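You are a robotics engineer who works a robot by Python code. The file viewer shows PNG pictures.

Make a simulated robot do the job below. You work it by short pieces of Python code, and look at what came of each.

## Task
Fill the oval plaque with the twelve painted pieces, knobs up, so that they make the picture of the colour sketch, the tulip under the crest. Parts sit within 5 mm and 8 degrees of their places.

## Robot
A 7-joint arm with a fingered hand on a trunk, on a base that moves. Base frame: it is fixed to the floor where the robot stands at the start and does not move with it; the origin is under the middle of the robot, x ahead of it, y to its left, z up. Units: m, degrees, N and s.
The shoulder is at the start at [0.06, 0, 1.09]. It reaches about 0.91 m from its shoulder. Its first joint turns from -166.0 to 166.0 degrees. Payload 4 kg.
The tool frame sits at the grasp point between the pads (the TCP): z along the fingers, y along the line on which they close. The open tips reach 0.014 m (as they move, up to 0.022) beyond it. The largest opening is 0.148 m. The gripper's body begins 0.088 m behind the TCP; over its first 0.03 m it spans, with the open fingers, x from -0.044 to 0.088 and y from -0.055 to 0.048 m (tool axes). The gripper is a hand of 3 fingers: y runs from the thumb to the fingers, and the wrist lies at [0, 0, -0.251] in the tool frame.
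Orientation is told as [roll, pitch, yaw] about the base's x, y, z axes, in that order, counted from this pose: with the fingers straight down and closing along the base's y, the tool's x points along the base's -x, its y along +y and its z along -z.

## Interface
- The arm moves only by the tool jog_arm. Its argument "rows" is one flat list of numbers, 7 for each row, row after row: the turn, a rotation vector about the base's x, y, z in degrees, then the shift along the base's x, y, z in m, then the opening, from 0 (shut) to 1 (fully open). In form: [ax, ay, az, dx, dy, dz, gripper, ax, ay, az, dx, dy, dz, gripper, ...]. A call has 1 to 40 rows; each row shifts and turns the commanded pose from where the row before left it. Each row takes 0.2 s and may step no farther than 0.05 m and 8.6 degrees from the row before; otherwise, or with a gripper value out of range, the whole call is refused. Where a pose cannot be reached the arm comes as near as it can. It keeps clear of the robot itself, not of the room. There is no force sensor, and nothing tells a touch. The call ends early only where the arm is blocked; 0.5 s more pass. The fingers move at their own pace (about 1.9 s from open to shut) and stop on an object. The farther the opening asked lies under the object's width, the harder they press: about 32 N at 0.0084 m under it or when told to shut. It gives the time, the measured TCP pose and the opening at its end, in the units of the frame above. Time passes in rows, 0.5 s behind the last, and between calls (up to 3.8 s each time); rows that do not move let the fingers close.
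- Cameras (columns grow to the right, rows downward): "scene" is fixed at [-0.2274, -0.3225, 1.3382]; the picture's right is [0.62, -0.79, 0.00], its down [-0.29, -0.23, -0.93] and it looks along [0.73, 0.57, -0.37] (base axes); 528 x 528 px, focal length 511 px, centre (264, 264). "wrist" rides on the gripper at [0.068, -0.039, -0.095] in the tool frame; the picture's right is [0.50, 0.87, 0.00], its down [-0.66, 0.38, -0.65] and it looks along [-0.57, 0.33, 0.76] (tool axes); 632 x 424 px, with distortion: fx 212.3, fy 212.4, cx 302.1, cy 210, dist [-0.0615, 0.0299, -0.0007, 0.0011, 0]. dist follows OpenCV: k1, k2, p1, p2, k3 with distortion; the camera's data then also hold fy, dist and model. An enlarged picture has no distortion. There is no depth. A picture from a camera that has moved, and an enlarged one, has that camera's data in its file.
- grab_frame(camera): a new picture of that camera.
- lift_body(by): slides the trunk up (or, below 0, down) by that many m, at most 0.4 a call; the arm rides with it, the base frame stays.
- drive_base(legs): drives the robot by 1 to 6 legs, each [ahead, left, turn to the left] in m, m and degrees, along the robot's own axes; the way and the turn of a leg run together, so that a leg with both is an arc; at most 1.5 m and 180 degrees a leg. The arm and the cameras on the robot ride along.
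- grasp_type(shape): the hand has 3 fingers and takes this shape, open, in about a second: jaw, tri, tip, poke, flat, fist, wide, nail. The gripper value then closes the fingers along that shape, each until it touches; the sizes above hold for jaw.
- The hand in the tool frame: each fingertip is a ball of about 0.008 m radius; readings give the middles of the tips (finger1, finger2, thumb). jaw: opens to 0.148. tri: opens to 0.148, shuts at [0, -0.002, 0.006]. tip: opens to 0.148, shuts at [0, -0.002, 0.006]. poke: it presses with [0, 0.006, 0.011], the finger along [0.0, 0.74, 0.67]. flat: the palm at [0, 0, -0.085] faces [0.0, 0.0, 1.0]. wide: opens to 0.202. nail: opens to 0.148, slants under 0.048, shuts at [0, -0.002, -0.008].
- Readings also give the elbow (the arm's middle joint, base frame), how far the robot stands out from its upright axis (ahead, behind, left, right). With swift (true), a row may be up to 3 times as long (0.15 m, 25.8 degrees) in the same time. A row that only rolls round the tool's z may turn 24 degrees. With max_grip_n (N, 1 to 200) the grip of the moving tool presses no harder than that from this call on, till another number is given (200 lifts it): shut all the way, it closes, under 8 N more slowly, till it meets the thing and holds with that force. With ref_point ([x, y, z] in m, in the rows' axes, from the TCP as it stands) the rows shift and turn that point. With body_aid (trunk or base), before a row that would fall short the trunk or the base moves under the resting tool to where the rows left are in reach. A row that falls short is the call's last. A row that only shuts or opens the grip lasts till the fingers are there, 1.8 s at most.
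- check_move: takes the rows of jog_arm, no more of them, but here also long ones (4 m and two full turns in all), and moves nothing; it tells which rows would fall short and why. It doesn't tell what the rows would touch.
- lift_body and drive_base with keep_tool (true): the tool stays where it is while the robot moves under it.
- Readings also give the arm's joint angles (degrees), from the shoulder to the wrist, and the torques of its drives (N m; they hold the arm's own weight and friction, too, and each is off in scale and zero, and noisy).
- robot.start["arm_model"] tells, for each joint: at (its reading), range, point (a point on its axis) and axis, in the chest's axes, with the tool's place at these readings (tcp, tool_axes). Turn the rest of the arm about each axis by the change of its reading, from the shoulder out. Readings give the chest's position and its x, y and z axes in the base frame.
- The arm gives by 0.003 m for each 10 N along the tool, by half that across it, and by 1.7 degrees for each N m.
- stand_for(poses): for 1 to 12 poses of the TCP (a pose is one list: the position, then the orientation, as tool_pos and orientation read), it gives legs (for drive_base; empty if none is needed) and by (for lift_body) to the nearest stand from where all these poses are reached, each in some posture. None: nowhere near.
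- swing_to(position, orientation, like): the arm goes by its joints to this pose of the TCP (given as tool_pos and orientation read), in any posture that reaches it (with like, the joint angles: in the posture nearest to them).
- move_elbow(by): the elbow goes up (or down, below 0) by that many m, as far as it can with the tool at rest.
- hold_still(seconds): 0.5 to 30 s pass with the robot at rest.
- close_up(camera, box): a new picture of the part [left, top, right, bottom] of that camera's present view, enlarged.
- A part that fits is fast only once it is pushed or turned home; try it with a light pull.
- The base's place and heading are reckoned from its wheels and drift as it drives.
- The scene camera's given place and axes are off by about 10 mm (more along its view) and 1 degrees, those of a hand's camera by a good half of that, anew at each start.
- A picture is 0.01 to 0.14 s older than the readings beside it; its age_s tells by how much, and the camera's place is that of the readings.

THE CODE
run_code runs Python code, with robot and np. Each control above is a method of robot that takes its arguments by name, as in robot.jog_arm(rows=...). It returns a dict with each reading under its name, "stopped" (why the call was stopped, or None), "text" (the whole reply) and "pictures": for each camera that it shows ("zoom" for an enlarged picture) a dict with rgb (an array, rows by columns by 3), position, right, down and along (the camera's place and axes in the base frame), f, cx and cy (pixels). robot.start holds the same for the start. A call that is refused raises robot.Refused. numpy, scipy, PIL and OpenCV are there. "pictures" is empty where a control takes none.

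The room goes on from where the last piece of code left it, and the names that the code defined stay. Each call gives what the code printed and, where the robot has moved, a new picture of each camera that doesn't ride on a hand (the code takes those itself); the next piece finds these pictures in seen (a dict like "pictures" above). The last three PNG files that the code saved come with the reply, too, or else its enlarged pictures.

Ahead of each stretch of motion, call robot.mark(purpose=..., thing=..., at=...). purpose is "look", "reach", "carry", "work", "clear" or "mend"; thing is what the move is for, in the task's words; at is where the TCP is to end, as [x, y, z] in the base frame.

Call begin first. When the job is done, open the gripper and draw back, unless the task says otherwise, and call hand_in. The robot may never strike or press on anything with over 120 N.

Request:
begin()

```text
The code runs in /workdir/runs/start0.
t: 0.0
tool_pos: [0.374, -0.1479, 1.1073]
orientation: [0.0, 0.0, 0.1]
grip_width: 0.1478
shape: jaw
fingertips: [[0.0712, 0.0409, 0.0058], [-0.0707, 0.0415, 0.006], [0.0002, -0.0822, 0.0061]]
joint angles: [19.2, -1.3, -5.9, 110.0, -0.1, 71.3, -115.1]
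joint torques: [0.09, -7.54, -0.48, -6.72, 0.02, -0.04, 0.03]
elbow: [0.0872, -0.0166, 1.4257]
trunk travel left (down, up): [-0.525, 0.065]
robot x, y, heading: [0.0039, 0.0005, -0.3]
stands out: [0.457, 0.285, 0.338, 0.261]
chest position: [-0.0004, -0.001, 1.0895]
chest axes: [[1.0, 0.0, 0.0], [0.0, 1.0, 0.0], [0.0, 0.0, 1.0]]
at 0 s; pictures: scene
```

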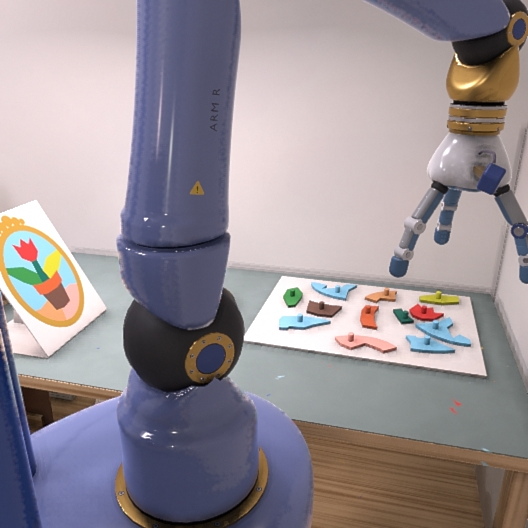

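```python
import json
from PIL import Image
print(robot.start.keys())
for k,v in robot.start.items():
    if k not in('pictures',): print(k, v)
r=robot.grab_frame(camera='wrist')
print(r['text'])
w=r['pictures']['wrist']
print({k:v for k,v in w.items() if k!='rgb'})
Image.fromarray(w['rgb']).save('w0.png')
r=robot.close_up(camera='scene',box=[240,230,500,420])
print(r['text']); z=r['pictures']['zoom']; print({k:v for k,v in z.items() if k!='rgb'})
Image.fromarray(z['rgb']).save('z0.png')
r=robot.close_up(camera='scene',box=[0,190,160,370])
Image.fromarray(r['pictures']['zoom']['rgb']).save('z1.png')
```

```text
dict_keys(['stopped', 'text', 't', 'tool_pos', 'orientation', 'grip_width', 'shape', 'fingertips', 'joint angles', 'joint torques', 'elbow', 'trunk travel left (down, up)', 'robot x, y, heading', 'stands out', 'chest position', 'chest axes', 'pictures', 'arm_model'])
stopped None
text t: 0.0
tool_pos: [0.374, -0.1479, 1.1073]
orientation: [0.0, 0.0, 0.1]
grip_width: 0.1478
shape: jaw
fingertips: [[0.0712, 0.0409, 0.0058], [-0.0707, 0.0415, 0.006], [0.0002, -0.0822, 0.0061]]
joint angles: [19.2, -1.3, -5.9, 110.0, -0.1, 71.3, -115.1]
joint torques: [0.09, -7.54, -0.48, -6.72, 0.02, -0.04, 0.03]
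elbow: [0.0872, -0.0166, 1.4257]
trunk travel left (down, up): [-0.525, 0.065]
robot x, y, heading: [0.0039, 0.0005, -0.3]
stands out: [0.457, 0.285, 0.338, 0.261]
chest position: [-0.0004, -0.001, 1.0895]
chest axes: [[1.0, 0.0, 0.0], [0.0, 1.0, 0.0], [0.0, 0.0, 1.0]]
t 0.0
tool_pos [0.374, -0.1479, 1.1073]
orientation [0.0, 0.0, 0.1]
grip_width 0.1478
shape jaw
fingertips [[0.0712, 0.0409, 0.0058], [-0.0707, 0.0415, 0.006], [0.0002, -0.0822, 0.0061]]
joint angles [19.2, -1.3, -5.9, 110.0, -0.1, 71.3, -115.1]
joint torques [0.09, -7.54, -0.48, -6.72, 0.02, -0.04, 0.03]
elbow [0.0872, -0.0166, 1.4257]
trunk travel left (down, up) [-0.525, 0.065]
robot x, y, heading [0.0039, 0.0005, -0.3]
stands out [0.457, 0.285, 0.338, 0.261]
chest position [-0.0004, -0.001, 1.0895]
chest axes [[1.0, 0.0, 0.0], [0.0, 1.0, 0.0], [0.0, 0.0, 1.0]]
arm_model {'at': [19.21, -1.25, -5.88, 109.98, -0.14, 71.26, -115.06], 'range': [[-164.0, 164.0], [-84.0, 118.0], [-147.0, 147.0], [2.0, 147.0], [-164.0, 164.0], [-115.0, 115.0], [-172.0, 172.0]], 'point': [[0.06, 0.0, -0.1617], [0.06, 0.0, 0.0002], [0.0579, 0.0007, 0.1012], [0.0861, -0.0131, 0.3375], [0.1855, -0.0597, 0.3388], [0.3741, -0.1478, 0.2682], [0.3741, -0.1478, 0.1982]], 'axis': [[0.0, 0.0, -1.0], [0.329, 0.9443, 0.0], [-0.0207, 0.0072, 0.9998], [0.4241, 0.9056, 0.0023], [0.8579, -0.401, -0.3212], [0.4234, 0.9059, 0.0], [0.0001, 0.0, -1.0]], 'slides': [False, False, False, False, False, False, False], 'tcp': [0.3741, -0.1478, 0.0175], 'tool_axes': [[-1.0, -0.0001, -0.0001], [-0.0001, 1.0, 0.0], [0.0001, 0.0, -1.0]]}
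taken
{'position': array([ 0.3083, -0.1853,  1.2024]), 'right': array([-0.5002,  0.8659,  0.001 ]), 'down': array([0.6554, 0.3778, 0.6539]), 'along': array([ 0.5658,  0.3278, -0.7565]), 'f': 212.3, 'cx': 302.1, 'cy': 210.0, 'fy': 212.4, 'dist': array([-0.0615,  0.0299, -0.0007,  0.0011,  0.    ]), 'model': 'radial', 'age_s': 0.045}
2.03 times; it has an f, cx and cy of its own
{'position': array([-0.2274, -0.3225,  1.3382]), 'right': array([ 0.6184, -0.7859,  0.    ]), 'down': array([-0.2902, -0.2284, -0.9293]), 'along': array([ 0.7303,  0.5746, -0.3693]), 'f': 1038.2, 'cx': 48.7, 'cy': 140.1, 'age_s': 0.076}
at 0 s; pictures: w0.png, z0.png, z1.png
```

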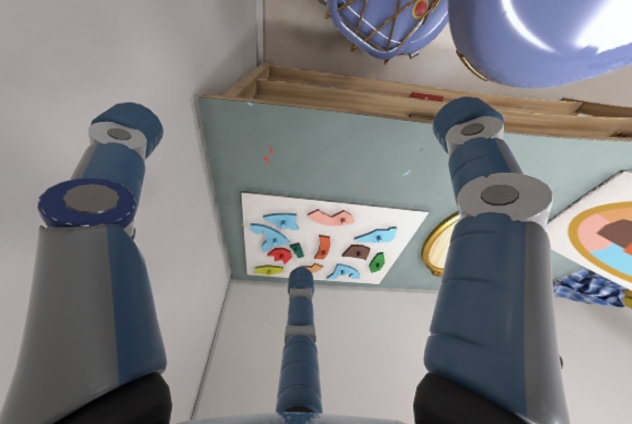

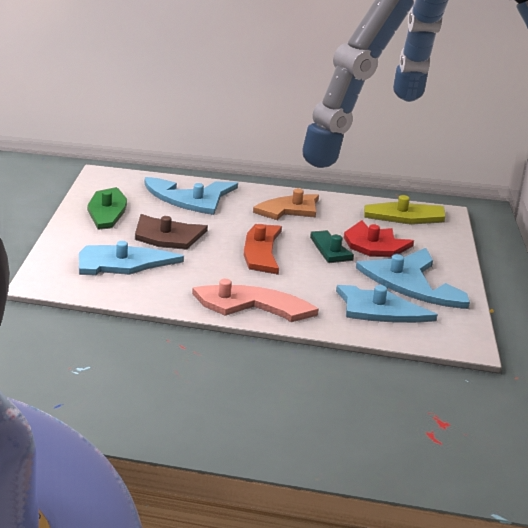

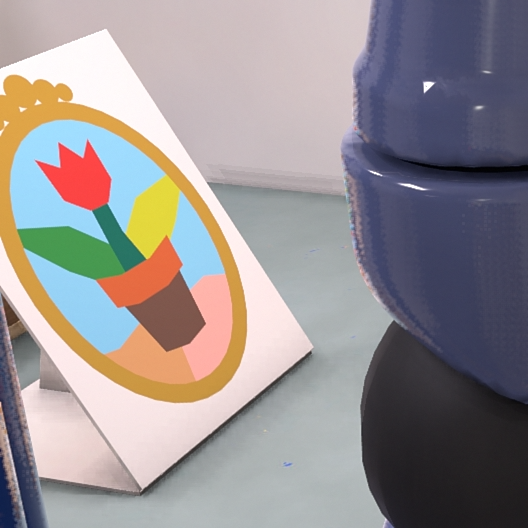

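```python
import cv2, pickle, os
from scipy.spatial.transform import Rotation as Rot
def camR(c): return np.array([c['right'],c['down'],c['along']],float)
def Kof(c): return np.array([[c['f'],0,c['cx']],[0,c.get('fy',c['f']),c['cy']],[0,0,1.]])
def rays(c,px):
    px=np.atleast_2d(np.array(px,float))
    d=c.get('dist',None)
    if d is None: d=np.zeros(5)
    n=cv2.undistortPointsIter(px.reshape(-1,1,2),Kof(c),np.array(d,float),None,None,(3,50,1e-9)).reshape(-1,2)
    v=np.c_[n,np.ones(len(n))]@camR(c)
    return v/np.linalg.norm(v,axis=1,keepdims=True)
def proj(c,P):
    P=np.atleast_2d(np.array(P,float))
    q=(P-np.array(c['position']))@camR(c).T
    x=q[:,0]/q[:,2]; y=q[:,1]/q[:,2]
    d=c.get('dist',None)
    if d is not None:
        k1,k2,p1,p2,k3=d; r2=x*x+y*y; g=1+k1*r2+k2*r2**2+k3*r2**3
        x,y=x*g+2*p1*x*y+p2*(r2+2*x*x), y*g+p1*(r2+2*y*y)+2*p2*x*y
    return np.c_[c['f']*x+c['cx'],c.get('fy',c['f'])*y+c['cy']]
def onz(c,px,z):
    v=rays(c,px); p=np.array(c['position'])
    return p+v*((z-p[2])/v[:,2])[:,None]
def tri(obs):
    A=np.zeros((3,3));b=np.zeros(3)
    for c,px in obs:
        v=rays(c,px)[0];M=np.eye(3)-np.outer(v,v);A+=M;b+=M@np.array(c['position'])
    P=np.linalg.solve(A,b)
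    return P,[np.linalg.norm(np.cross(P-np.array(c['position']),rays(c,px)[0])) for c,px in obs]
S0=robot.grab_frame(camera='scene')['pictures']['scene']; W0=w
for a,b in [((282,276),(380,284)),((471,291),(248,275)),((487,373),(241,192)),((245,342),(429,211))]:
    print(tri([(S0,a),(W0,b)]))
r=robot.close_up(camera='wrist',box=[220,170,480,310]); z=r['pictures']['zoom']; print(r['text'],z['rgb'].shape,{k:v for k,v in z.items() if k!='rgb'})
Image.fromarray(z['rgb']).save('z0.png')
r=robot.close_up(camera='wrist',box=[400,130,632,330]); z=r['pictures']['zoom']
Image.fromarray(z['rgb']).save('z1.png')
r=robot.close_up(camera='scene',box=[0,215,110,335]); z=r['pictures']['zoom']
Image.fromarray(z['rgb']).save('z2.png')
```

```text
(array([0.7587686 , 0.39285437, 0.81818749]), [np.float64(0.002765000554629836), np.float64(0.002765000554629695)])
(array([ 0.82909012, -0.0559277 ,  0.8804418 ]), [np.float64(0.0007629655053629412), np.float64(0.0007629655053630086)])
(array([ 0.60100639, -0.1630946 ,  0.83797322]), [np.float64(0.0022532485136604443), np.float64(0.0022532485136605458)])
(array([0.44346684, 0.25217719, 0.81987384]), [np.float64(0.0015596154091708932), np.float64(0.0015596154091709238)])
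2.37 times; it has an f, cx and cy of its own (421, 632, 3) {'position': array([ 0.3083, -0.1853,  1.2024]), 'right': array([-0.5002,  0.8659,  0.001 ]), 'down': array([0.6554, 0.3778, 0.6539]), 'along': array([ 0.5658,  0.3278, -0.7565]), 'f': 502.1, 'cx': 198.4, 'cy': 137.0, 'age_s': 0.045}
at 0 s; pictures: z0.png, z1.png, z2.png
```

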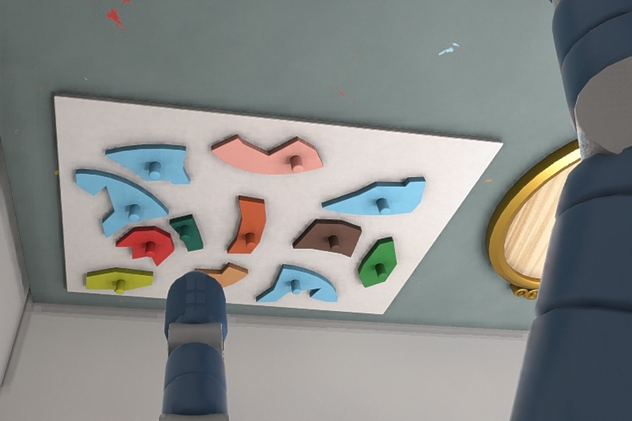

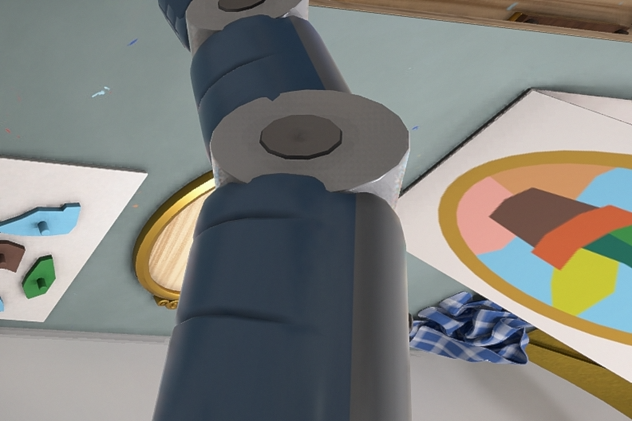

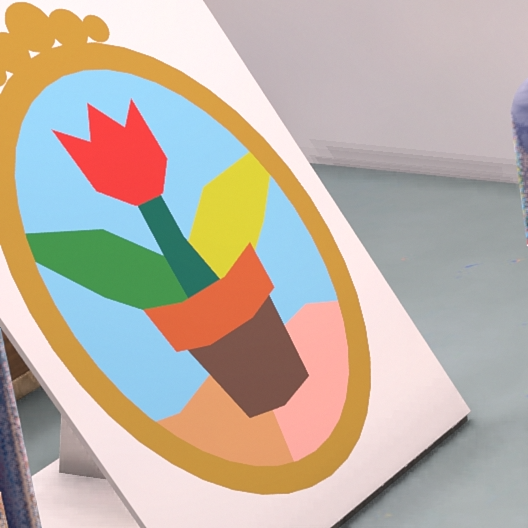

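```python
def topview(c,z,x0,x1,y0,y1,res=0.001):
    # image: up = +x, left = +y
    xs=np.arange(x1,x0,-res); ys=np.arange(y1,y0,-res)
    X,Y=np.meshgrid(xs,ys,indexing='ij')
    P=np.c_[X.ravel(),Y.ravel(),np.full(X.size,z)]
    uv=proj(c,P).astype(np.float32).reshape(X.shape+(2,))
    front=((P-np.array(c['position']))@np.array(c['along'])>0.01).reshape(X.shape)
    im=cv2.remap(np.ascontiguousarray(c['rgb']),uv[...,0],uv[...,1],cv2.INTER_CUBIC)
    im[~front]=0
    return im
def grid(im,x0,x1,y0,y1,res,step=0.1):
    im=im.copy()
    for x in np.arange(np.ceil(x0/step)*step,x1,step):
        r_=int(round((x1-x)/res)); cv2.line(im,(0,r_),(im.shape[1],r_),(255,255,0),1); cv2.putText(im,'%.2f'%x,(2,r_-2),0,0.4,(255,0,0),1)
    for y in np.arange(np.ceil(y0/step)*step,y1,step):
        c_=int(round((y1-y)/res)); cv2.line(im,(c_,0),(c_,im.shape[0]),(255,255,0),1); cv2.putText(im,'%.2f'%y,(c_+2,12),0,0.4,(255,0,0),1)
    return im
B=(0.0,1.1,-0.5,1.1)
for n,c in (('a',S0),('b',W0)):
    Image.fromarray(grid(topview(c,0.82,*B,0.0015),*B,0.0015)).save(f't{n}.png')
```

```text
at 0 s; pictures: ta.png, tb.png
```

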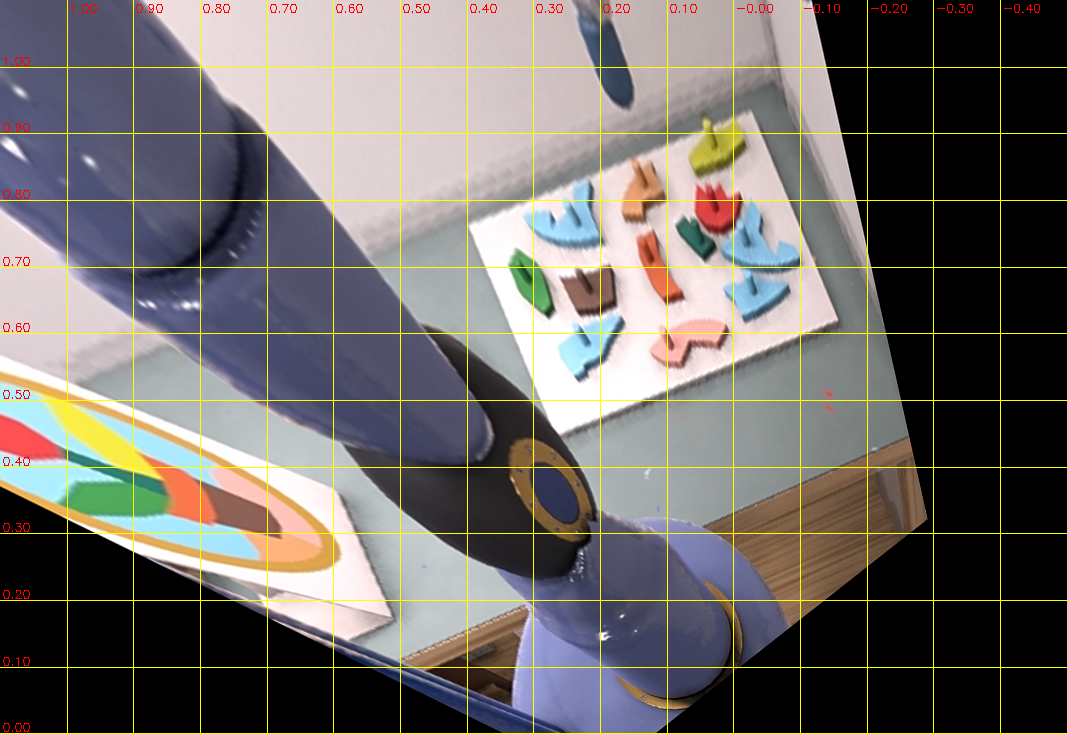

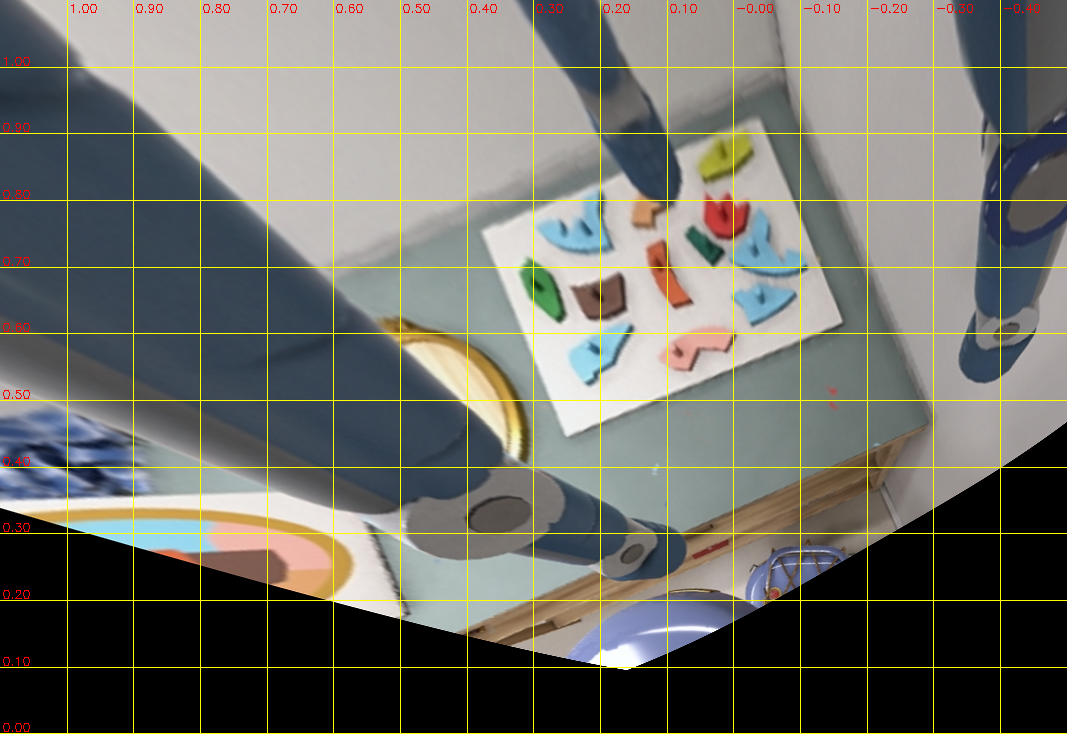

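```python
r=robot.close_up(camera='wrist',box=[230,0,632,160]); z=r['pictures']['zoom']
Image.fromarray(z['rgb']).save('z1.png')
r=robot.close_up(camera='scene',box=[0,300,528,528]); z=r['pictures']['zoom']
Image.fromarray(z['rgb']).save('z2.png')
r=robot.close_up(camera='wrist',box=[240,0,480,130]); z=r['pictures']['zoom']
Image.fromarray(z['rgb']).save('z0.png')
for zz in np.arange(0.8,1.1,0.03): print(round(zz,2),proj(S0,[0.06,0,zz]).round())
print(robot.stand_for(poses=[[0.87,0.01,0.845,0,0,0],[0.47,0.43,0.845,0,0,0],[0.55,0.5,0.845,0,0,0]]))
print(robot.stand_for(poses=[[0.87,0.01,0.845,0,0,0]]))
```

```text
0.8 [[199. 559.]]
0.83 [[198. 540.]]
0.86 [[196. 521.]]
0.89 [[195. 501.]]
0.92 [[194. 479.]]
0.95 [[192. 457.]]
0.98 [[191. 434.]]
1.01 [[189. 410.]]
1.04 [[187. 385.]]
1.07 [[186. 359.]]
1.1 [[184. 332.]]
{'stopped': None, 'text': 'legs: None\nby: None', 'legs': None, 'by': None, 'pictures': {}}
{'stopped': None, 'text': 'legs: None\nby: None', 'legs': None, 'by': None, 'pictures': {}}
at 0 s; pictures: scene, z1.png, z2.png, z0.png
```

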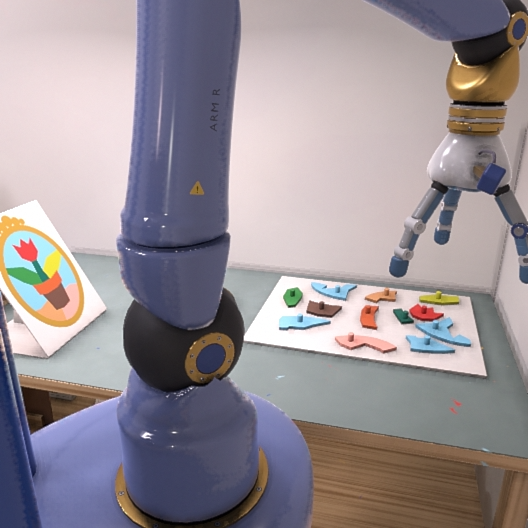

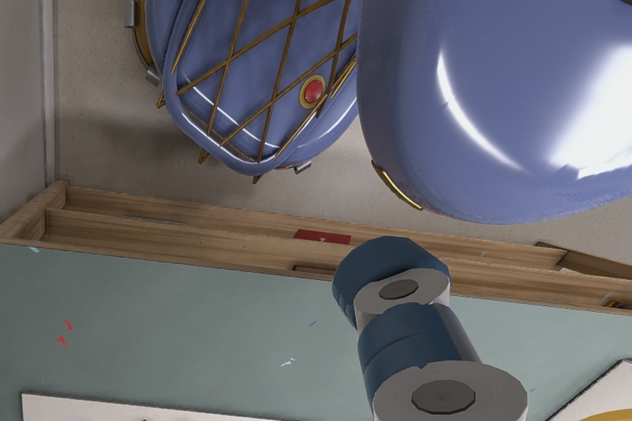

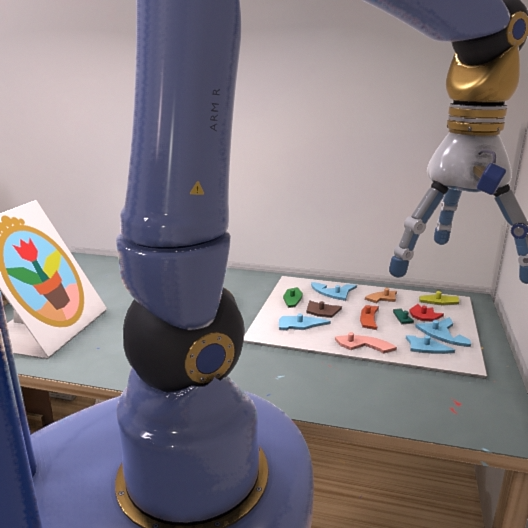

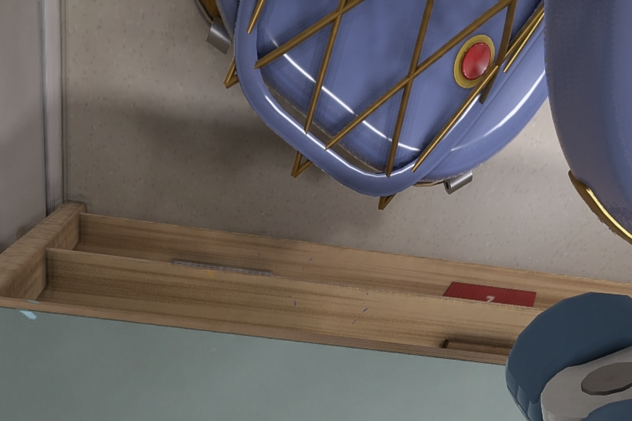

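```python
n=np.array([np.cos(np.radians(22.5)),np.sin(np.radians(22.5))]); t_=np.array([-n[1],n[0]])
for u in (0.66,0.70,0.72,0.74,0.76,0.78,0.80):
    p=u*n-0.2*t_
    r=robot.stand_for(poses=[[p[0],p[1],0.845,0,0,0]]); print(u,p.round(3),r['legs'],r['by'])
for pit in (-5,-10,-15,-20,-25,-30,-40):
    r=robot.stand_for(poses=[[0.87,0.01,0.845,0,pit,10]]); print(pit,r['legs'],r['by'])
p0=np.array(robot.start['tool_pos'])
for tgt in ([0.72,0.0,0.845],[0.75,0,0.845],[0.87,0.01,0.845],[0.47,0.43,0.845],[0.57,0.5,0.845]):
    d=np.array(tgt)-p0
    print(tgt,robot.check_move(rows=[0,0,0,*d,0.3])['text'])
```

```text
0.66 [0.686 0.068] [[0.075, -0.075, 0.0]] 0.0
0.7 [0.723 0.083] [[0.075, -0.075, 0.0]] 0.0
0.72 [0.742 0.091] [[0.075, -0.075, 0.0]] 0.0
0.74 [0.76  0.098] None None
0.76 [0.779 0.106] None None
0.78 [0.797 0.114] None None
0.8 [0.816 0.121] None None
-5 None None
-10 None None
-15 None None
-20 None None
-25 None None
-30 [[0.075, -0.075, 0.0]] 0.0
-40 [[0.075, -0.075, 0.0]] 0.0
[0.72, 0.0, 0.845] every row is in reach
fingertips at the last pose, as now bent (base frame): [[0.649, 0.041, 0.839], [0.791, 0.041, 0.839], [0.72, -0.082, 0.839]]
[0.75, 0, 0.845] would fall short: row 1 (row 1: the arm is stretched; short by 0.033 m and 0.0 degrees; no clear posture reaches the last pose from here; it does with the base 0.1 m ahead and 0.0 to the left; it does with the tool turned by [21.0, -21.0, 0.0] degrees about the base axes; with body_aid the robot looks for a place from which the rows are in reach)
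fingertips at the last pose, as now bent (base frame): [[0.679, 0.041, 0.839], [0.821, 0.041, 0.839], [0.75, -0.082, 0.839]]
[0.87, 0.01, 0.845] would fall short: row 1 (row 1: the arm is stretched; short by 0.179 m and 0.0 degrees; no clear posture reaches the last pose from here; it does with the base 0.2 m ahead and 0.0 to the left; with body_aid the robot looks for a place from which the rows are in reach)
fingertips at the last pose, as now bent (base frame): [[0.799, 0.051, 0.839], [0.941, 0.051, 0.839], [0.87, -0.072, 0.839]]
[0.47, 0.43, 0.845] every row is in reach
fingertips at the last pose, as now bent (base frame): [[0.399, 0.471, 0.839], [0.541, 0.471, 0.839], [0.47, 0.348, 0.839]]
[0.57, 0.5, 0.845] would fall short: row 1 (row 1: the arm is stretched; short by 0.064 m and 0.0 degrees; no clear posture reaches the last pose from here; it does with the base 0.071 m ahead and 0.071 to the left; it does with the tool turned by [21.0, -21.0, 0.0] degrees about the base axes; with body_aid the robot looks for a place from which the rows are in reach)
fingertips at the last pose, as now bent (base frame): [[0.499, 0.541, 0.839], [0.641, 0.541, 0.839], [0.57, 0.418, 0.839]]
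at 0 s; pictures: scene
```

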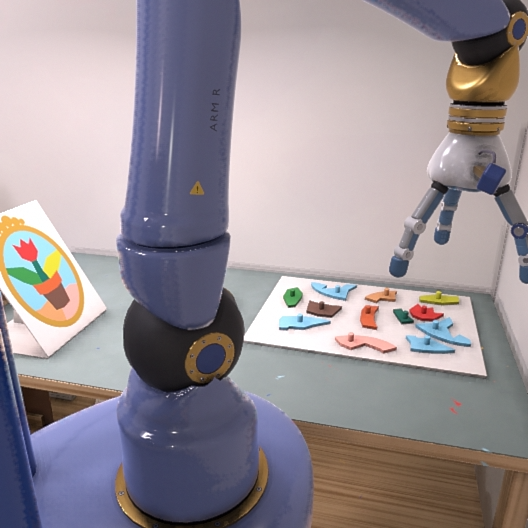

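```python
def zoom(cam,box,fn=None):
    z=robot.close_up(camera=cam,box=list(map(int,box)))['pictures']['zoom']
    if fn: Image.fromarray(z['rgb']).save(fn)
    return z
ZS=zoom('scene',[240,230,500,420]); ZW=zoom('wrist',[220,170,480,310])
pairs={'redsplash':((442,422),(114,17)),'bluesplash':((80,370),(448,49)),'c_nr':((501,367),(55,96)),'c_nl':((8,298),(503,142)),'c_fl':((86,165),(384,314)),'c_fr':((467,207),(67,290)),
'pinkknob':((225,283),(297,166)),'brownknob':((166,219),(337,243)),'greenknob':((107,192),(381,272)),'yknob':((403,199),(119,288))}
for k,(a,b) in pairs.items():
    P,e=tri([(ZS,a),(ZW,b)]); print(k,P.round(3),np.round(e,4), np.degrees(np.arccos(rays(ZS,a)[0]@rays(ZW,b)[0])).round(1))
print(onz(W0,(265,63),0.0),[onz(W0,(199,96),z).round(3) for z in (0.78,0.82,0.86)])
```

```text
redsplash [ 0.516 -0.144  0.817] [0.0022 0.0022] 27.0
bluesplash [0.4   0.133 0.809] [0.004 0.004] 31.7
c_nr [ 0.612 -0.161  0.825] [0.0017 0.0017] 20.6
c_nl [0.447 0.258 0.817] [0.0015 0.0015] 27.6
c_fl [0.76  0.393 0.817] [0.0029 0.0029] 15.2
c_fr [ 0.893 -0.042  0.838] [0.0026 0.0026] 7.8
pinkknob [0.563 0.081 0.842] [0.0044 0.0044] 21.5
brownknob [0.639 0.195 0.845] [0.0049 0.0049] 18.1
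greenknob [0.663 0.29  0.84 ] [0.0062 0.0062] 17.8
yknob [0.832 0.009 0.854] [0.0046 0.0046] 8.8
[[ 0.49681122 -0.27932338  0.        ]] [array([[ 0.48 , -0.303,  0.78 ]]), array([[ 0.464, -0.292,  0.82 ]]), array([[ 0.448, -0.281,  0.86 ]])]
at 0 s; pictures: 035_zoom.png, 036_zoom.png
```

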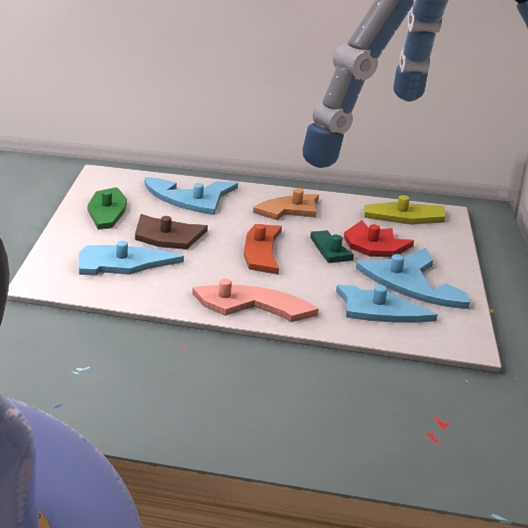

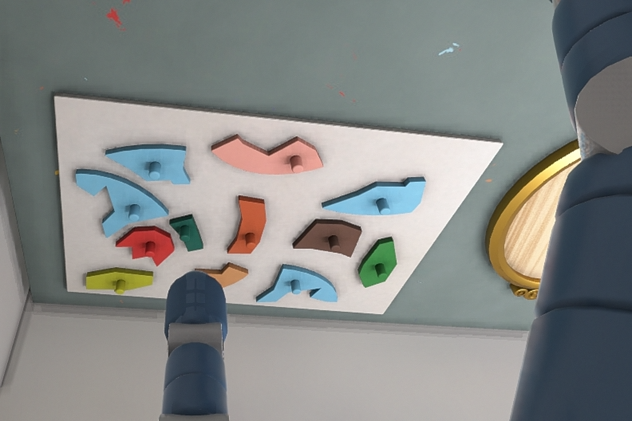

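```python
B=(-0.1,0.6,-0.5,0.5)
ims=[grid(topview(W0,zz,*B,0.002),*B,0.002) for zz in (0.0,0.15,0.3,0.82)]
Image.fromarray(np.vstack([np.hstack(ims[:2]),np.hstack(ims[2:])])).save('ta.png')
ZB=zoom('wrist',[300,0,540,160],'z0.png')
# table edge
for px in [(199,96),(300,107),(420,121),(520,131),(600,139),(630,143)]:
    p=onz(W0,px,0.818)[0]; print(px,p.round(3),(p[:2]@n).round(3))
for px in [(265,63),(330,75),(420,88),(560,99)]:
    p=onz(W0,px,0.0)[0]; print('floor',px,p.round(3),(p[:2]@n).round(3))
for u in (0.72,0.725,0.73,0.735,0.74):
  for v in (-0.45,-0.3,-0.1,0.1,0.3,0.5):
    p=u*n+v*t_
    r=robot.stand_for(poses=[[p[0],p[1],0.845,0,0,0]]); print(u,v,p.round(3),r['legs'],r['by'])
```

```text
(199, 96) [ 0.465 -0.293  0.818] 0.317
(300, 107) [ 0.397 -0.138  0.818] 0.314
(420, 121) [0.309 0.059 0.818] 0.308
(520, 131) [0.227 0.234 0.818] 0.3
(600, 139) [0.17  0.373 0.818] 0.3
(630, 143) [0.152 0.424 0.818] 0.303
floor (265, 63) [ 0.497 -0.279  0.   ] 0.352
floor (330, 75) [0.384 0.017 0.   ] 0.361
floor (420, 88) [0.198 0.445 0.   ] 0.353
floor (560, 99) [-0.122  1.116  0.   ] 0.315
0.72 -0.45 [ 0.837 -0.14 ] None None
0.72 -0.3 [ 0.78  -0.002] None None
0.72 -0.1 [0.703 0.183] [[0.075, -0.075, 0.0]] 0.0
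0.72 0.1 [0.627 0.368] [[0.0, 0.15, 0.0]] 0.0
0.72 0.3 [0.55  0.553] [[-0.075, 0.3, 0.0]] 0.0
0.72 0.5 [0.474 0.737] [[-0.15, 0.45, 0.0], [0.0, 0.0, 15.0]] 0.0
0.725 -0.45 [ 0.842 -0.138] None None
0.725 -0.3 [0.785 0.   ] None None
0.725 -0.1 [0.708 0.185] [[0.075, -0.075, 0.0]] 0.0
0.725 0.1 [0.632 0.37 ] [[0.0, 0.15, 0.0]] 0.0
0.725 0.3 [0.555 0.555] [[-0.075, 0.3, 0.0]] 0.0
0.725 0.5 [0.478 0.739] None None
0.73 -0.45 [ 0.847 -0.136] None None
0.73 -0.3 [0.789 0.002] None None
0.73 -0.1 [0.713 0.187] [[0.075, -0.075, 0.0], [0.0, 0.0, 15.0]] 0.0
0.73 0.1 [0.636 0.372] [[0.0, 0.15, 0.0]] 0.0
0.73 0.3 [0.56  0.557] [[-0.075, 0.3, 0.0]] 0.0
0.73 0.5 [0.483 0.741] None None
0.735 -0.45 [ 0.851 -0.134] None None
0.735 -0.3 [0.794 0.004] None None
0.735 -0.1 [0.717 0.189] None None
0.735 0.1 [0.641 0.374] [[0.0, 0.15, 0.0]] 0.0
0.735 0.3 [0.564 0.558] [[-0.075, 0.3, 0.0], [0.0, 0.0, 15.0]] 0.0
0.735 0.5 [0.488 0.743] None None
0.74 -0.45 [ 0.856 -0.133] None None
0.74 -0.3 [0.798 0.006] None None
0.74 -0.1 [0.722 0.191] None None
0.74 0.1 [0.645 0.376] [[0.0, 0.15, 0.0]] 0.0
0.74 0.3 [0.569 0.56 ] None None
0.74 0.5 [0.492 0.745] None None
at 0 s; pictures: scene, ta.png, z0.png
```

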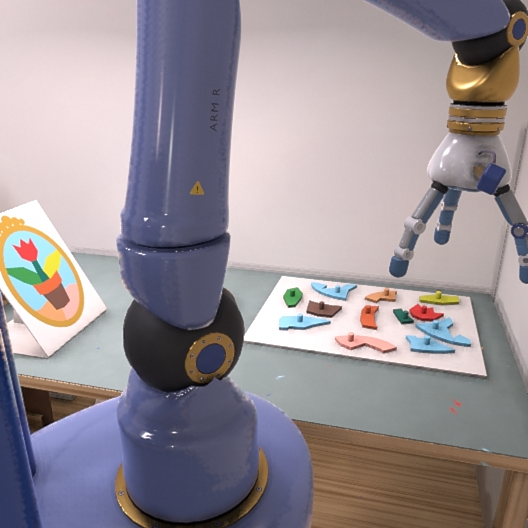

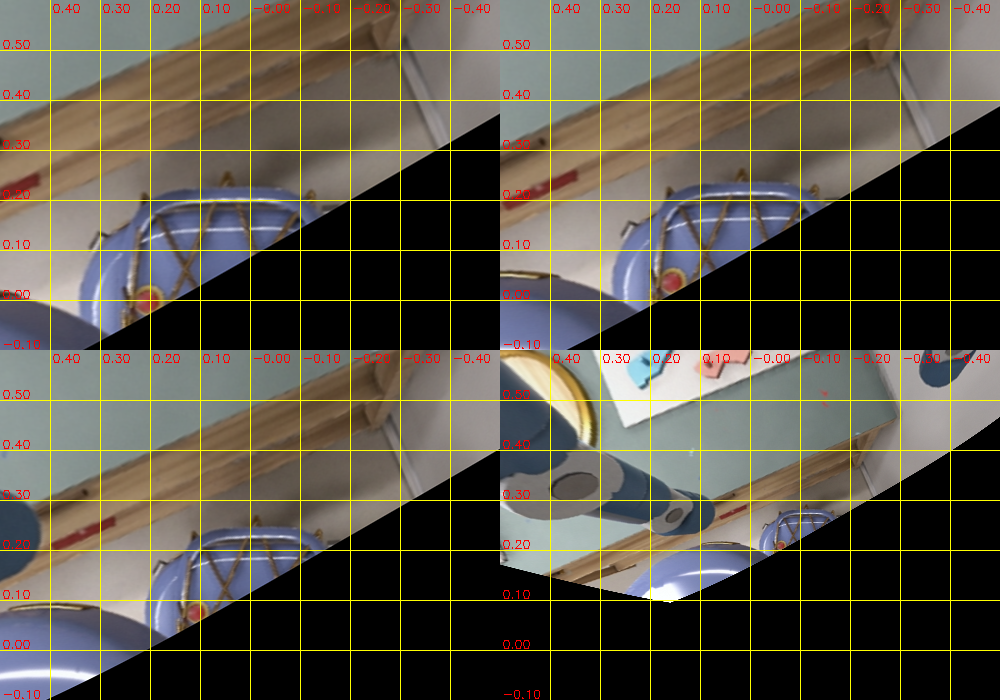

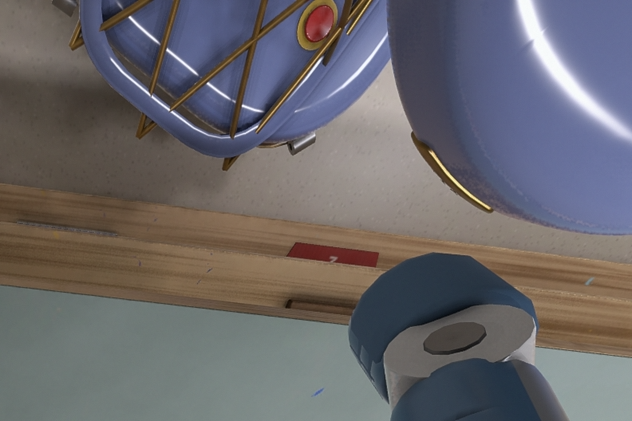

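```python
import time
t0=time.time()
def tiles(cam,box,tw,th,ov=0.15):
    l,t,r_,b=box; out=[]
    nx=max(1,int(np.ceil((r_-l-tw*ov)/(tw*(1-ov))))); ny=max(1,int(np.ceil((b-t-th*ov)/(th*(1-ov)))))
    for y in (np.linspace(t,b-th,ny) if ny>1 else [(t+b-th)/2]):
        for x in (np.linspace(l,r_-tw,nx) if nx>1 else [(l+r_-tw)/2]):
            out.append(zoom(cam,[round(x),round(y),round(x)+tw,round(y)+th]))
    return out
def render(cs,P):
    # P: (H,W,3) world points; blend tiles
    H,W=P.shape[:2]; acc=np.zeros((H,W,3),np.float32); ws=np.zeros((H,W),np.float32)
    for c in cs:
        uv=proj(c,P.reshape(-1,3)).astype(np.float32).reshape(H,W,2)
        h,w_=c['rgb'].shape[:2]
        wt=np.clip(np.minimum(np.minimum(uv[...,0],w_-1-uv[...,0]),np.minimum(uv[...,1],h-1-uv[...,1])),0,40)
        wt*=((P-np.array(c['position']))@np.array(c['along'])>0.01)
        im=cv2.remap(np.ascontiguousarray(c['rgb']),uv[...,0],uv[...,1],cv2.INTER_LINEAR).astype(np.float32)
        acc+=im*wt[...,None]; ws+=wt
    return (acc/np.maximum(ws,1e-6)[...,None]).clip(0,255).astype(np.uint8)
def plane(z,u0,u1,v0,v1,res):
    U,V=np.meshgrid(np.arange(u1,u0,-res),np.arange(v1,v0,-res),indexing='ij')
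    return np.dstack([U*n[0]+V*t_[0],U*n[1]+V*t_[1],np.full(U.shape,z)])
TS_sk=tiles('scene',[0,195,112,365],88,88)
TS_pc=tiles('scene',[240,268,495,380],88,88)
TW_pc=tiles('wrist',[235,185,480,295],105,70)
print(len(TS_sk),len(TS_pc),len(TW_pc),time.time()-t0,TW_pc[0]['f'],TS_pc[0]['f'])
Pp=plane(0.829,0.48,0.88,-0.42,0.32,0.0006)
Image.fromarray(render(TW_pc,Pp)).save('ta.png'); Image.fromarray(render(TS_pc,Pp)).save('tb.png')
# sketch in the scene camera's own plane, 6x
xs,ys=np.meshgrid(np.arange(0,112,1/6),np.arange(195,365,1/6))
Psk=np.array(S0['position'])+rays(S0,np.c_[xs.ravel(),ys.ravel()]).reshape(xs.shape+(3,))
SK=render(TS_sk,Psk); Image.fromarray(SK).save('sk.png')
```

```text
6 8 6 17.843876361846924 1268.0 3067.3
at 0 s; pictures: ta.png, tb.png, sk.png
```

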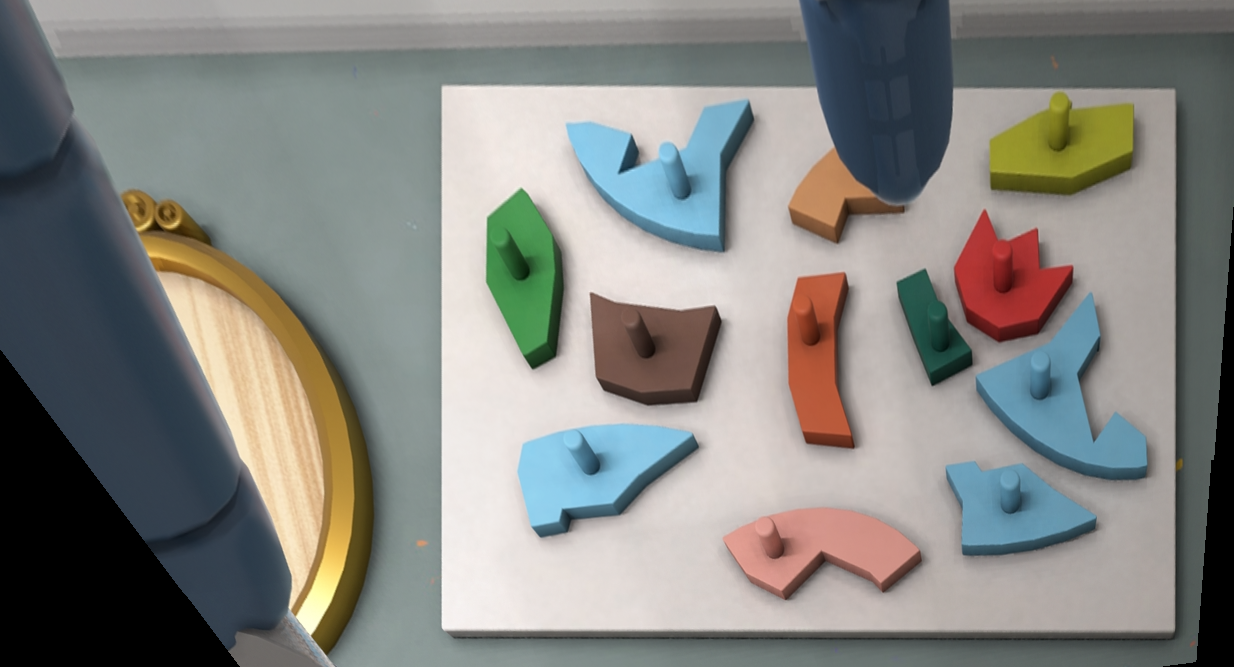

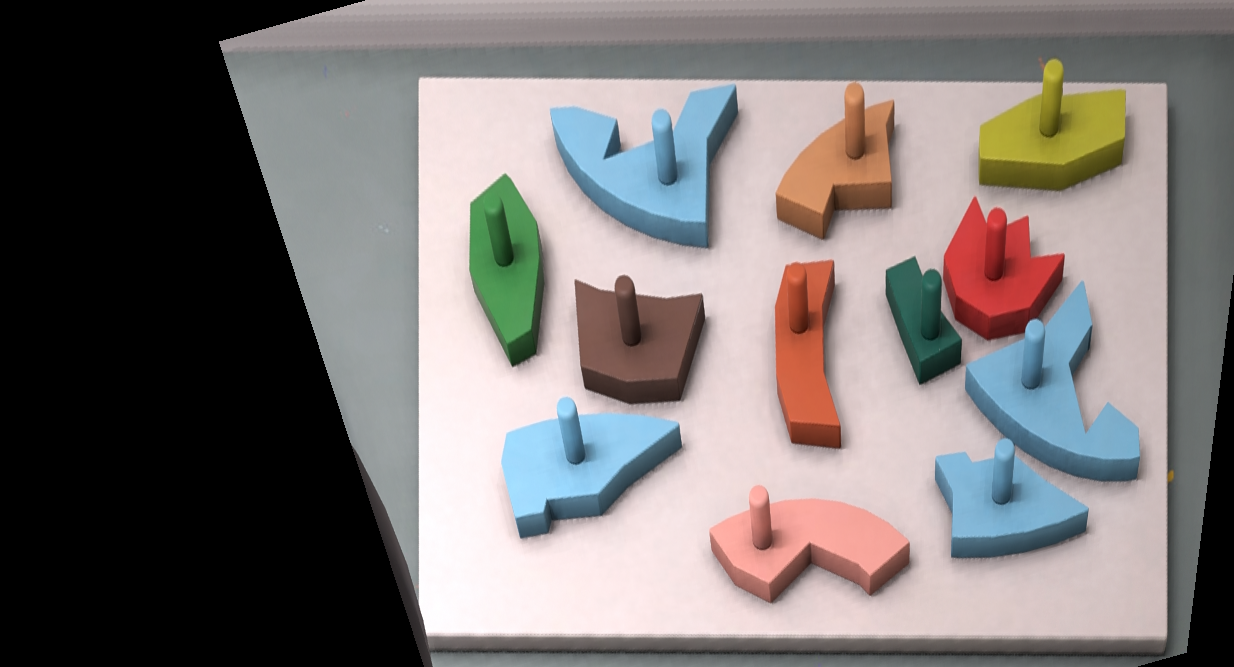

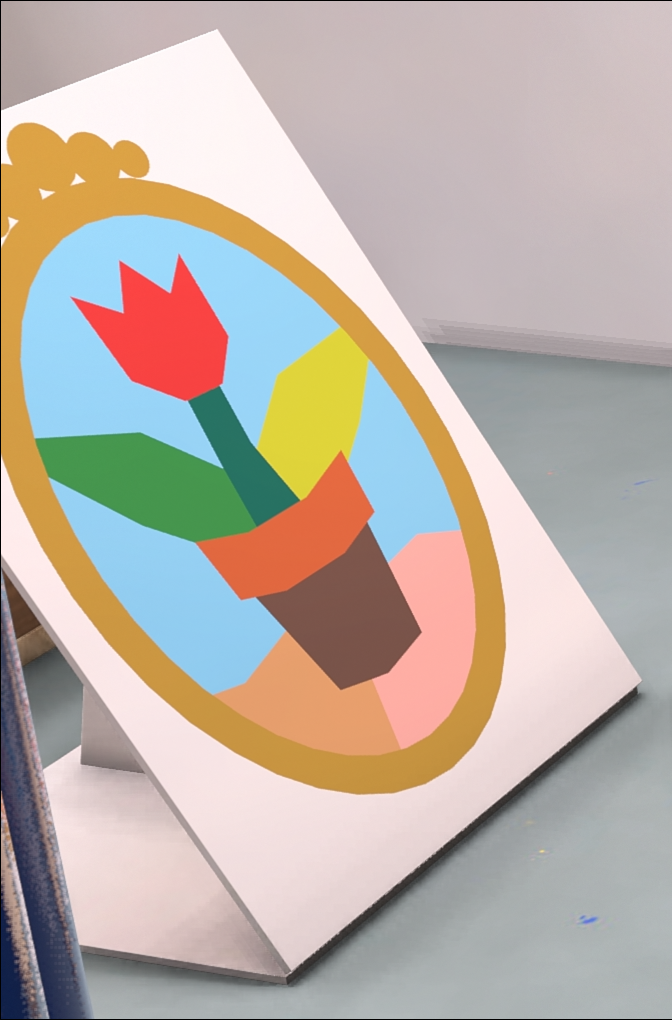

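```python
from scipy.optimize import least_squares
from scipy.ndimage import map_coordinates, gaussian_filter
def edge_line(img,p,q,hw=5,N=60,trim=0.05):
    p=np.array(p,float);q=np.array(q,float); d=(q-p)/np.linalg.norm(q-p); nn=np.array([-d[1],d[0]])
    s=np.arange(-hw,hw+.01,0.25); pts=[]
    f=img.astype(np.float32)
    for a in np.linspace(trim,1-trim,N):
        c=p+a*(q-p); P=c+s[:,None]*nn
        pr=np.stack([map_coordinates(f[...,k],[P[:,1],P[:,0]],order=1) for k in range(3)],1)
        g=np.linalg.norm(gaussian_filter(np.gradient(pr,axis=0),(2,0)),axis=1)
        pts.append(P[np.argmax(g)])
    pts=np.array(pts,np.float32)
    vx,vy,x0,y0=cv2.fitLine(pts,cv2.DIST_HUBER,0.5,0.01,0.01).ravel()
    L=np.cross([x0,y0,1],[x0+vx,y0+vy,1]); L/=np.linalg.norm(L[:2])
    return L,np.median(np.abs(np.c_[pts,np.ones(len(pts))]@L))
Lt,e1=edge_line(SK,(218,30),(2,109)); Lr,e2=edge_line(SK,(218,30),(641,683)); Lb,e3=edge_line(SK,(641,683),(290,972),hw=4); Ll,e4=edge_line(SK,(290,972),(10,570),hw=3)
print(e1,e2,e3,e4)
def X(a,b): p=np.cross(a,b); return p[:2]/p[2]
cs=np.array([X(Lt,Ll),X(Lt,Lr),X(Lb,Lr),X(Lb,Ll)]); print(cs)
cpx=cs/6+[0,195]
rv=rays(S0,cpx); C0=np.array(S0['position'])
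def model(p):
    R=Rot.from_rotvec(p[:3]).as_matrix(); o=p[3:6]; w_,h=p[6],p[7]
    return np.array([o+R@[-w_/2,h/2,0],o+R@[w_/2,h/2,0],o+R@[w_/2,-h/2,0],o+R@[-w_/2,-h/2,0]])
def res(p):
    M=model(p); return np.r_[(proj(S0,M)-cpx).ravel(),(M[2:,2].mean()-0.823)*1000]
best=None
for yaw in range(0,360,45):
    R=Rot.from_euler('xz',[55,yaw],degrees=True)
    s=least_squares(res,np.r_[R.as_rotvec(),0.25,0.62,0.95,0.22,0.3])
    if (best is None or s.cost<best.cost) and s.x[6]>0 and s.x[7]>0: best=s
print(best.cost,best.x,model(best.x))
pc=best.x; Rk=Rot.from_rotvec(pc[:3]).as_matrix()
rs=0.0003
Xs,Ys=np.meshgrid(np.arange(-0.13,0.13,rs),np.arange(0.16,-0.16,-rs))
SKR=render(TS_sk,pc[3:6]+Xs[...,None]*Rk[:,0]+Ys[...,None]*Rk[:,1]); Image.fromarray(SKR).save('sk.png')
```

```text
0.12592844997661246 0.07911828508494523 0.08620248348694304 0.001552998061214339
[[-244.18732552  202.45225861]
 [ 216.87681558   28.52119138]
 [ 642.10065447  680.53899619]
 [ 291.11213479  970.9671898 ]]
6.392189536958986e-06 [1.03607397 0.21414429 0.37358967 0.23935535 0.60995028 0.94320268
 0.20737873 0.27698092] [[0.11658373 0.63144336 1.06318713]
 [0.3066699  0.71434688 1.06362358]
 [0.36212698 0.5884572  0.82321822]
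 [0.17204081 0.50555368 0.82278178]]
at 0 s; pictures: sk.png
```

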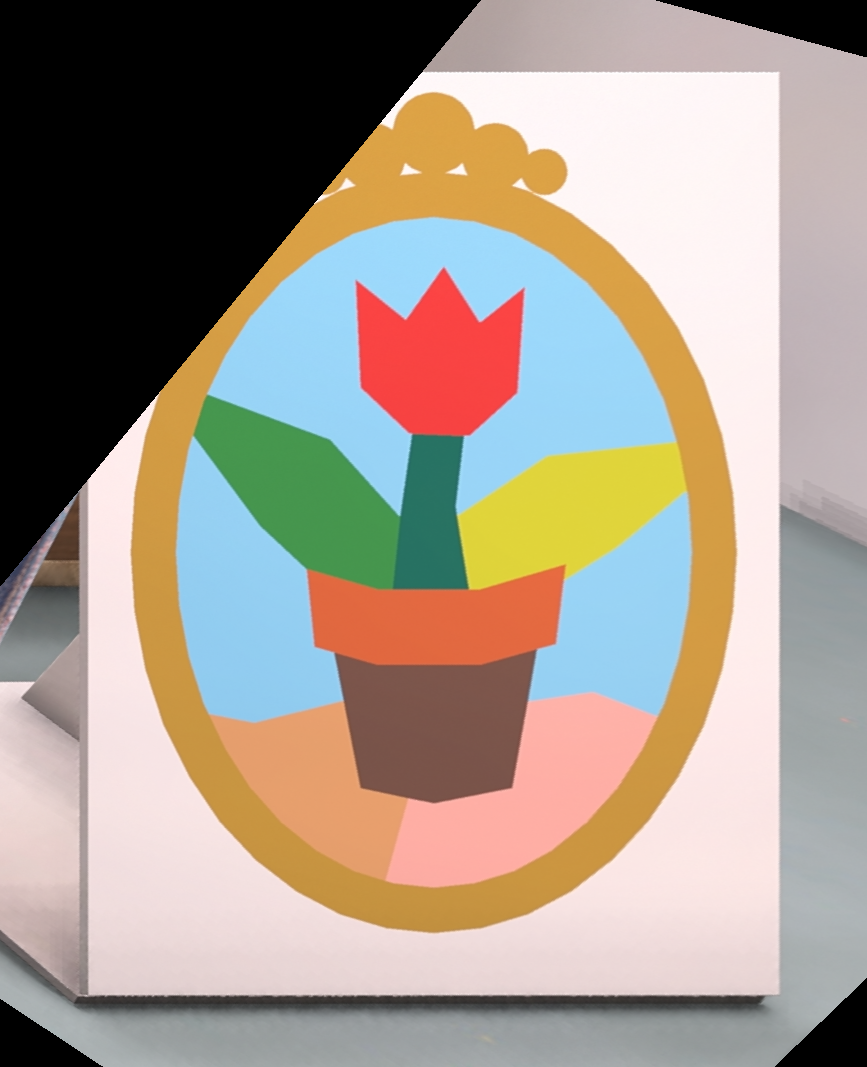

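```python
tgt=0.06*n-0.07*t_; th=np.radians(23.5)
al=Rot.from_euler('z',-th/2).apply([*tgt,0])[:2]/(np.sin(th/2)/(th/2)); print(tgt,al)
pe=Rot.from_euler('z',th).apply([0.374,-0.148,1.107])+[*tgt,0]
robot.mark(purpose='reach',thing='painted pieces',at=[float(x) for x in pe])
r=robot.drive_base(legs=[[float(al[0]),float(al[1]),23.5]])
print(r['text'])
g=robot.grab_frame(camera='wrist'); W1=g['pictures']['wrist']; Image.fromarray(W1['rgb']).save('w1.png'); print(g['text'],{k:v for k,v in W1.items() if k!='rgb'})
R1=r
```

```text
[ 0.08222061 -0.04171056] [ 0.07251089 -0.05798568]
t: 1.7
tool_pos: [0.4849, -0.0268, 1.1073]
orientation: [-0.1, -0.1, 23.8]
grip_width: 0.1478
shape: jaw
fingertips: [[0.0712, 0.0409, 0.0058], [-0.0707, 0.0415, 0.006], [0.0002, -0.0822, 0.0061]]
joint angles: [19.2, -1.2, -5.9, 110.0, -0.2, 71.3, -115.0]
joint torques: [0.23, -8.0, -0.52, -6.49, 0.08, -0.13, 0.02]
elbow: [0.1664, -0.0185, 1.4271]
trunk travel left (down, up): [-0.525, 0.065]
robot x, y, heading: [0.0843, -0.0467, 24.0]
stands out: [0.457, 0.342, 0.339, 0.302]
chest position: [0.0823, -0.0433, 1.0895]
chest axes: [[0.9146, 0.4043, 0.0001], [-0.4043, 0.9146, -0.0003], [-0.0002, 0.0002, 1.0]]
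taken {'position': array([ 0.4395, -0.0882,  1.2009]), 'right': array([-8.080e-01,  5.891e-01, -7.000e-04]), 'down': array([0.445 , 0.611 , 0.6547]), 'along': array([ 0.3861,  0.5287, -0.7559]), 'f': 212.3, 'cx': 302.1, 'cy': 210.0, 'fy': 212.4, 'dist': array([-0.0615,  0.0299, -0.0007,  0.0011,  0.    ]), 'model': 'radial', 'age_s': 0.021}
at 2 s; pictures: scene, w1.png
```

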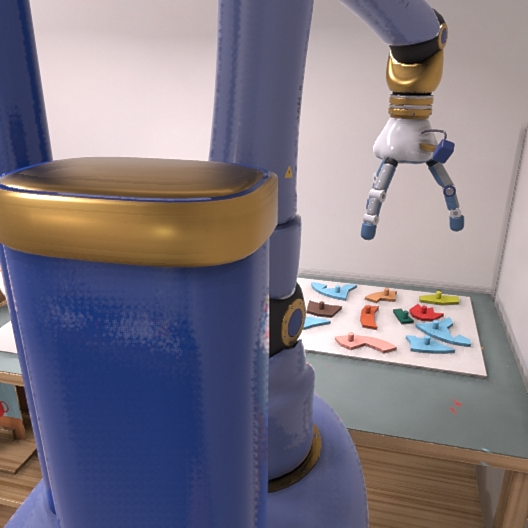

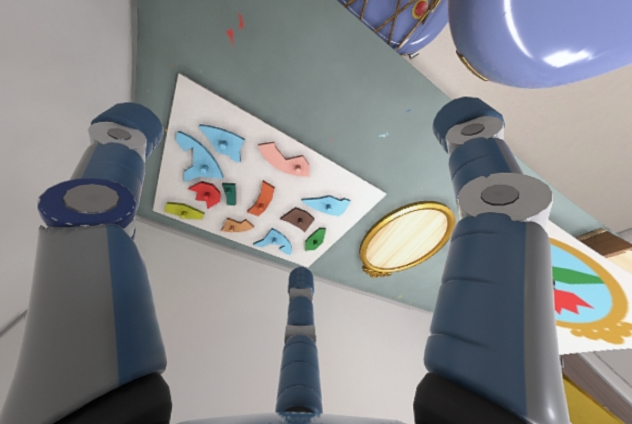

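```python
TW1=tiles('wrist',[150,70,392,270],105,70)
TW1p=tiles('wrist',[352,195,462,285],105,70)
print(len(TW1),len(TW1p))
Pp=plane(0.829,0.40,0.88,-0.42,0.40,0.0006)
Image.fromarray(render(TW1+TW1p,Pp)).save('ta.png')
Image.fromarray(render(TW1+TW1p,plane(0.829,0.40,0.80,0.06,0.40,0.0004))).save('tb.png')
```

```text
12 4
at 2 s; pictures: ta.png, tb.png
```

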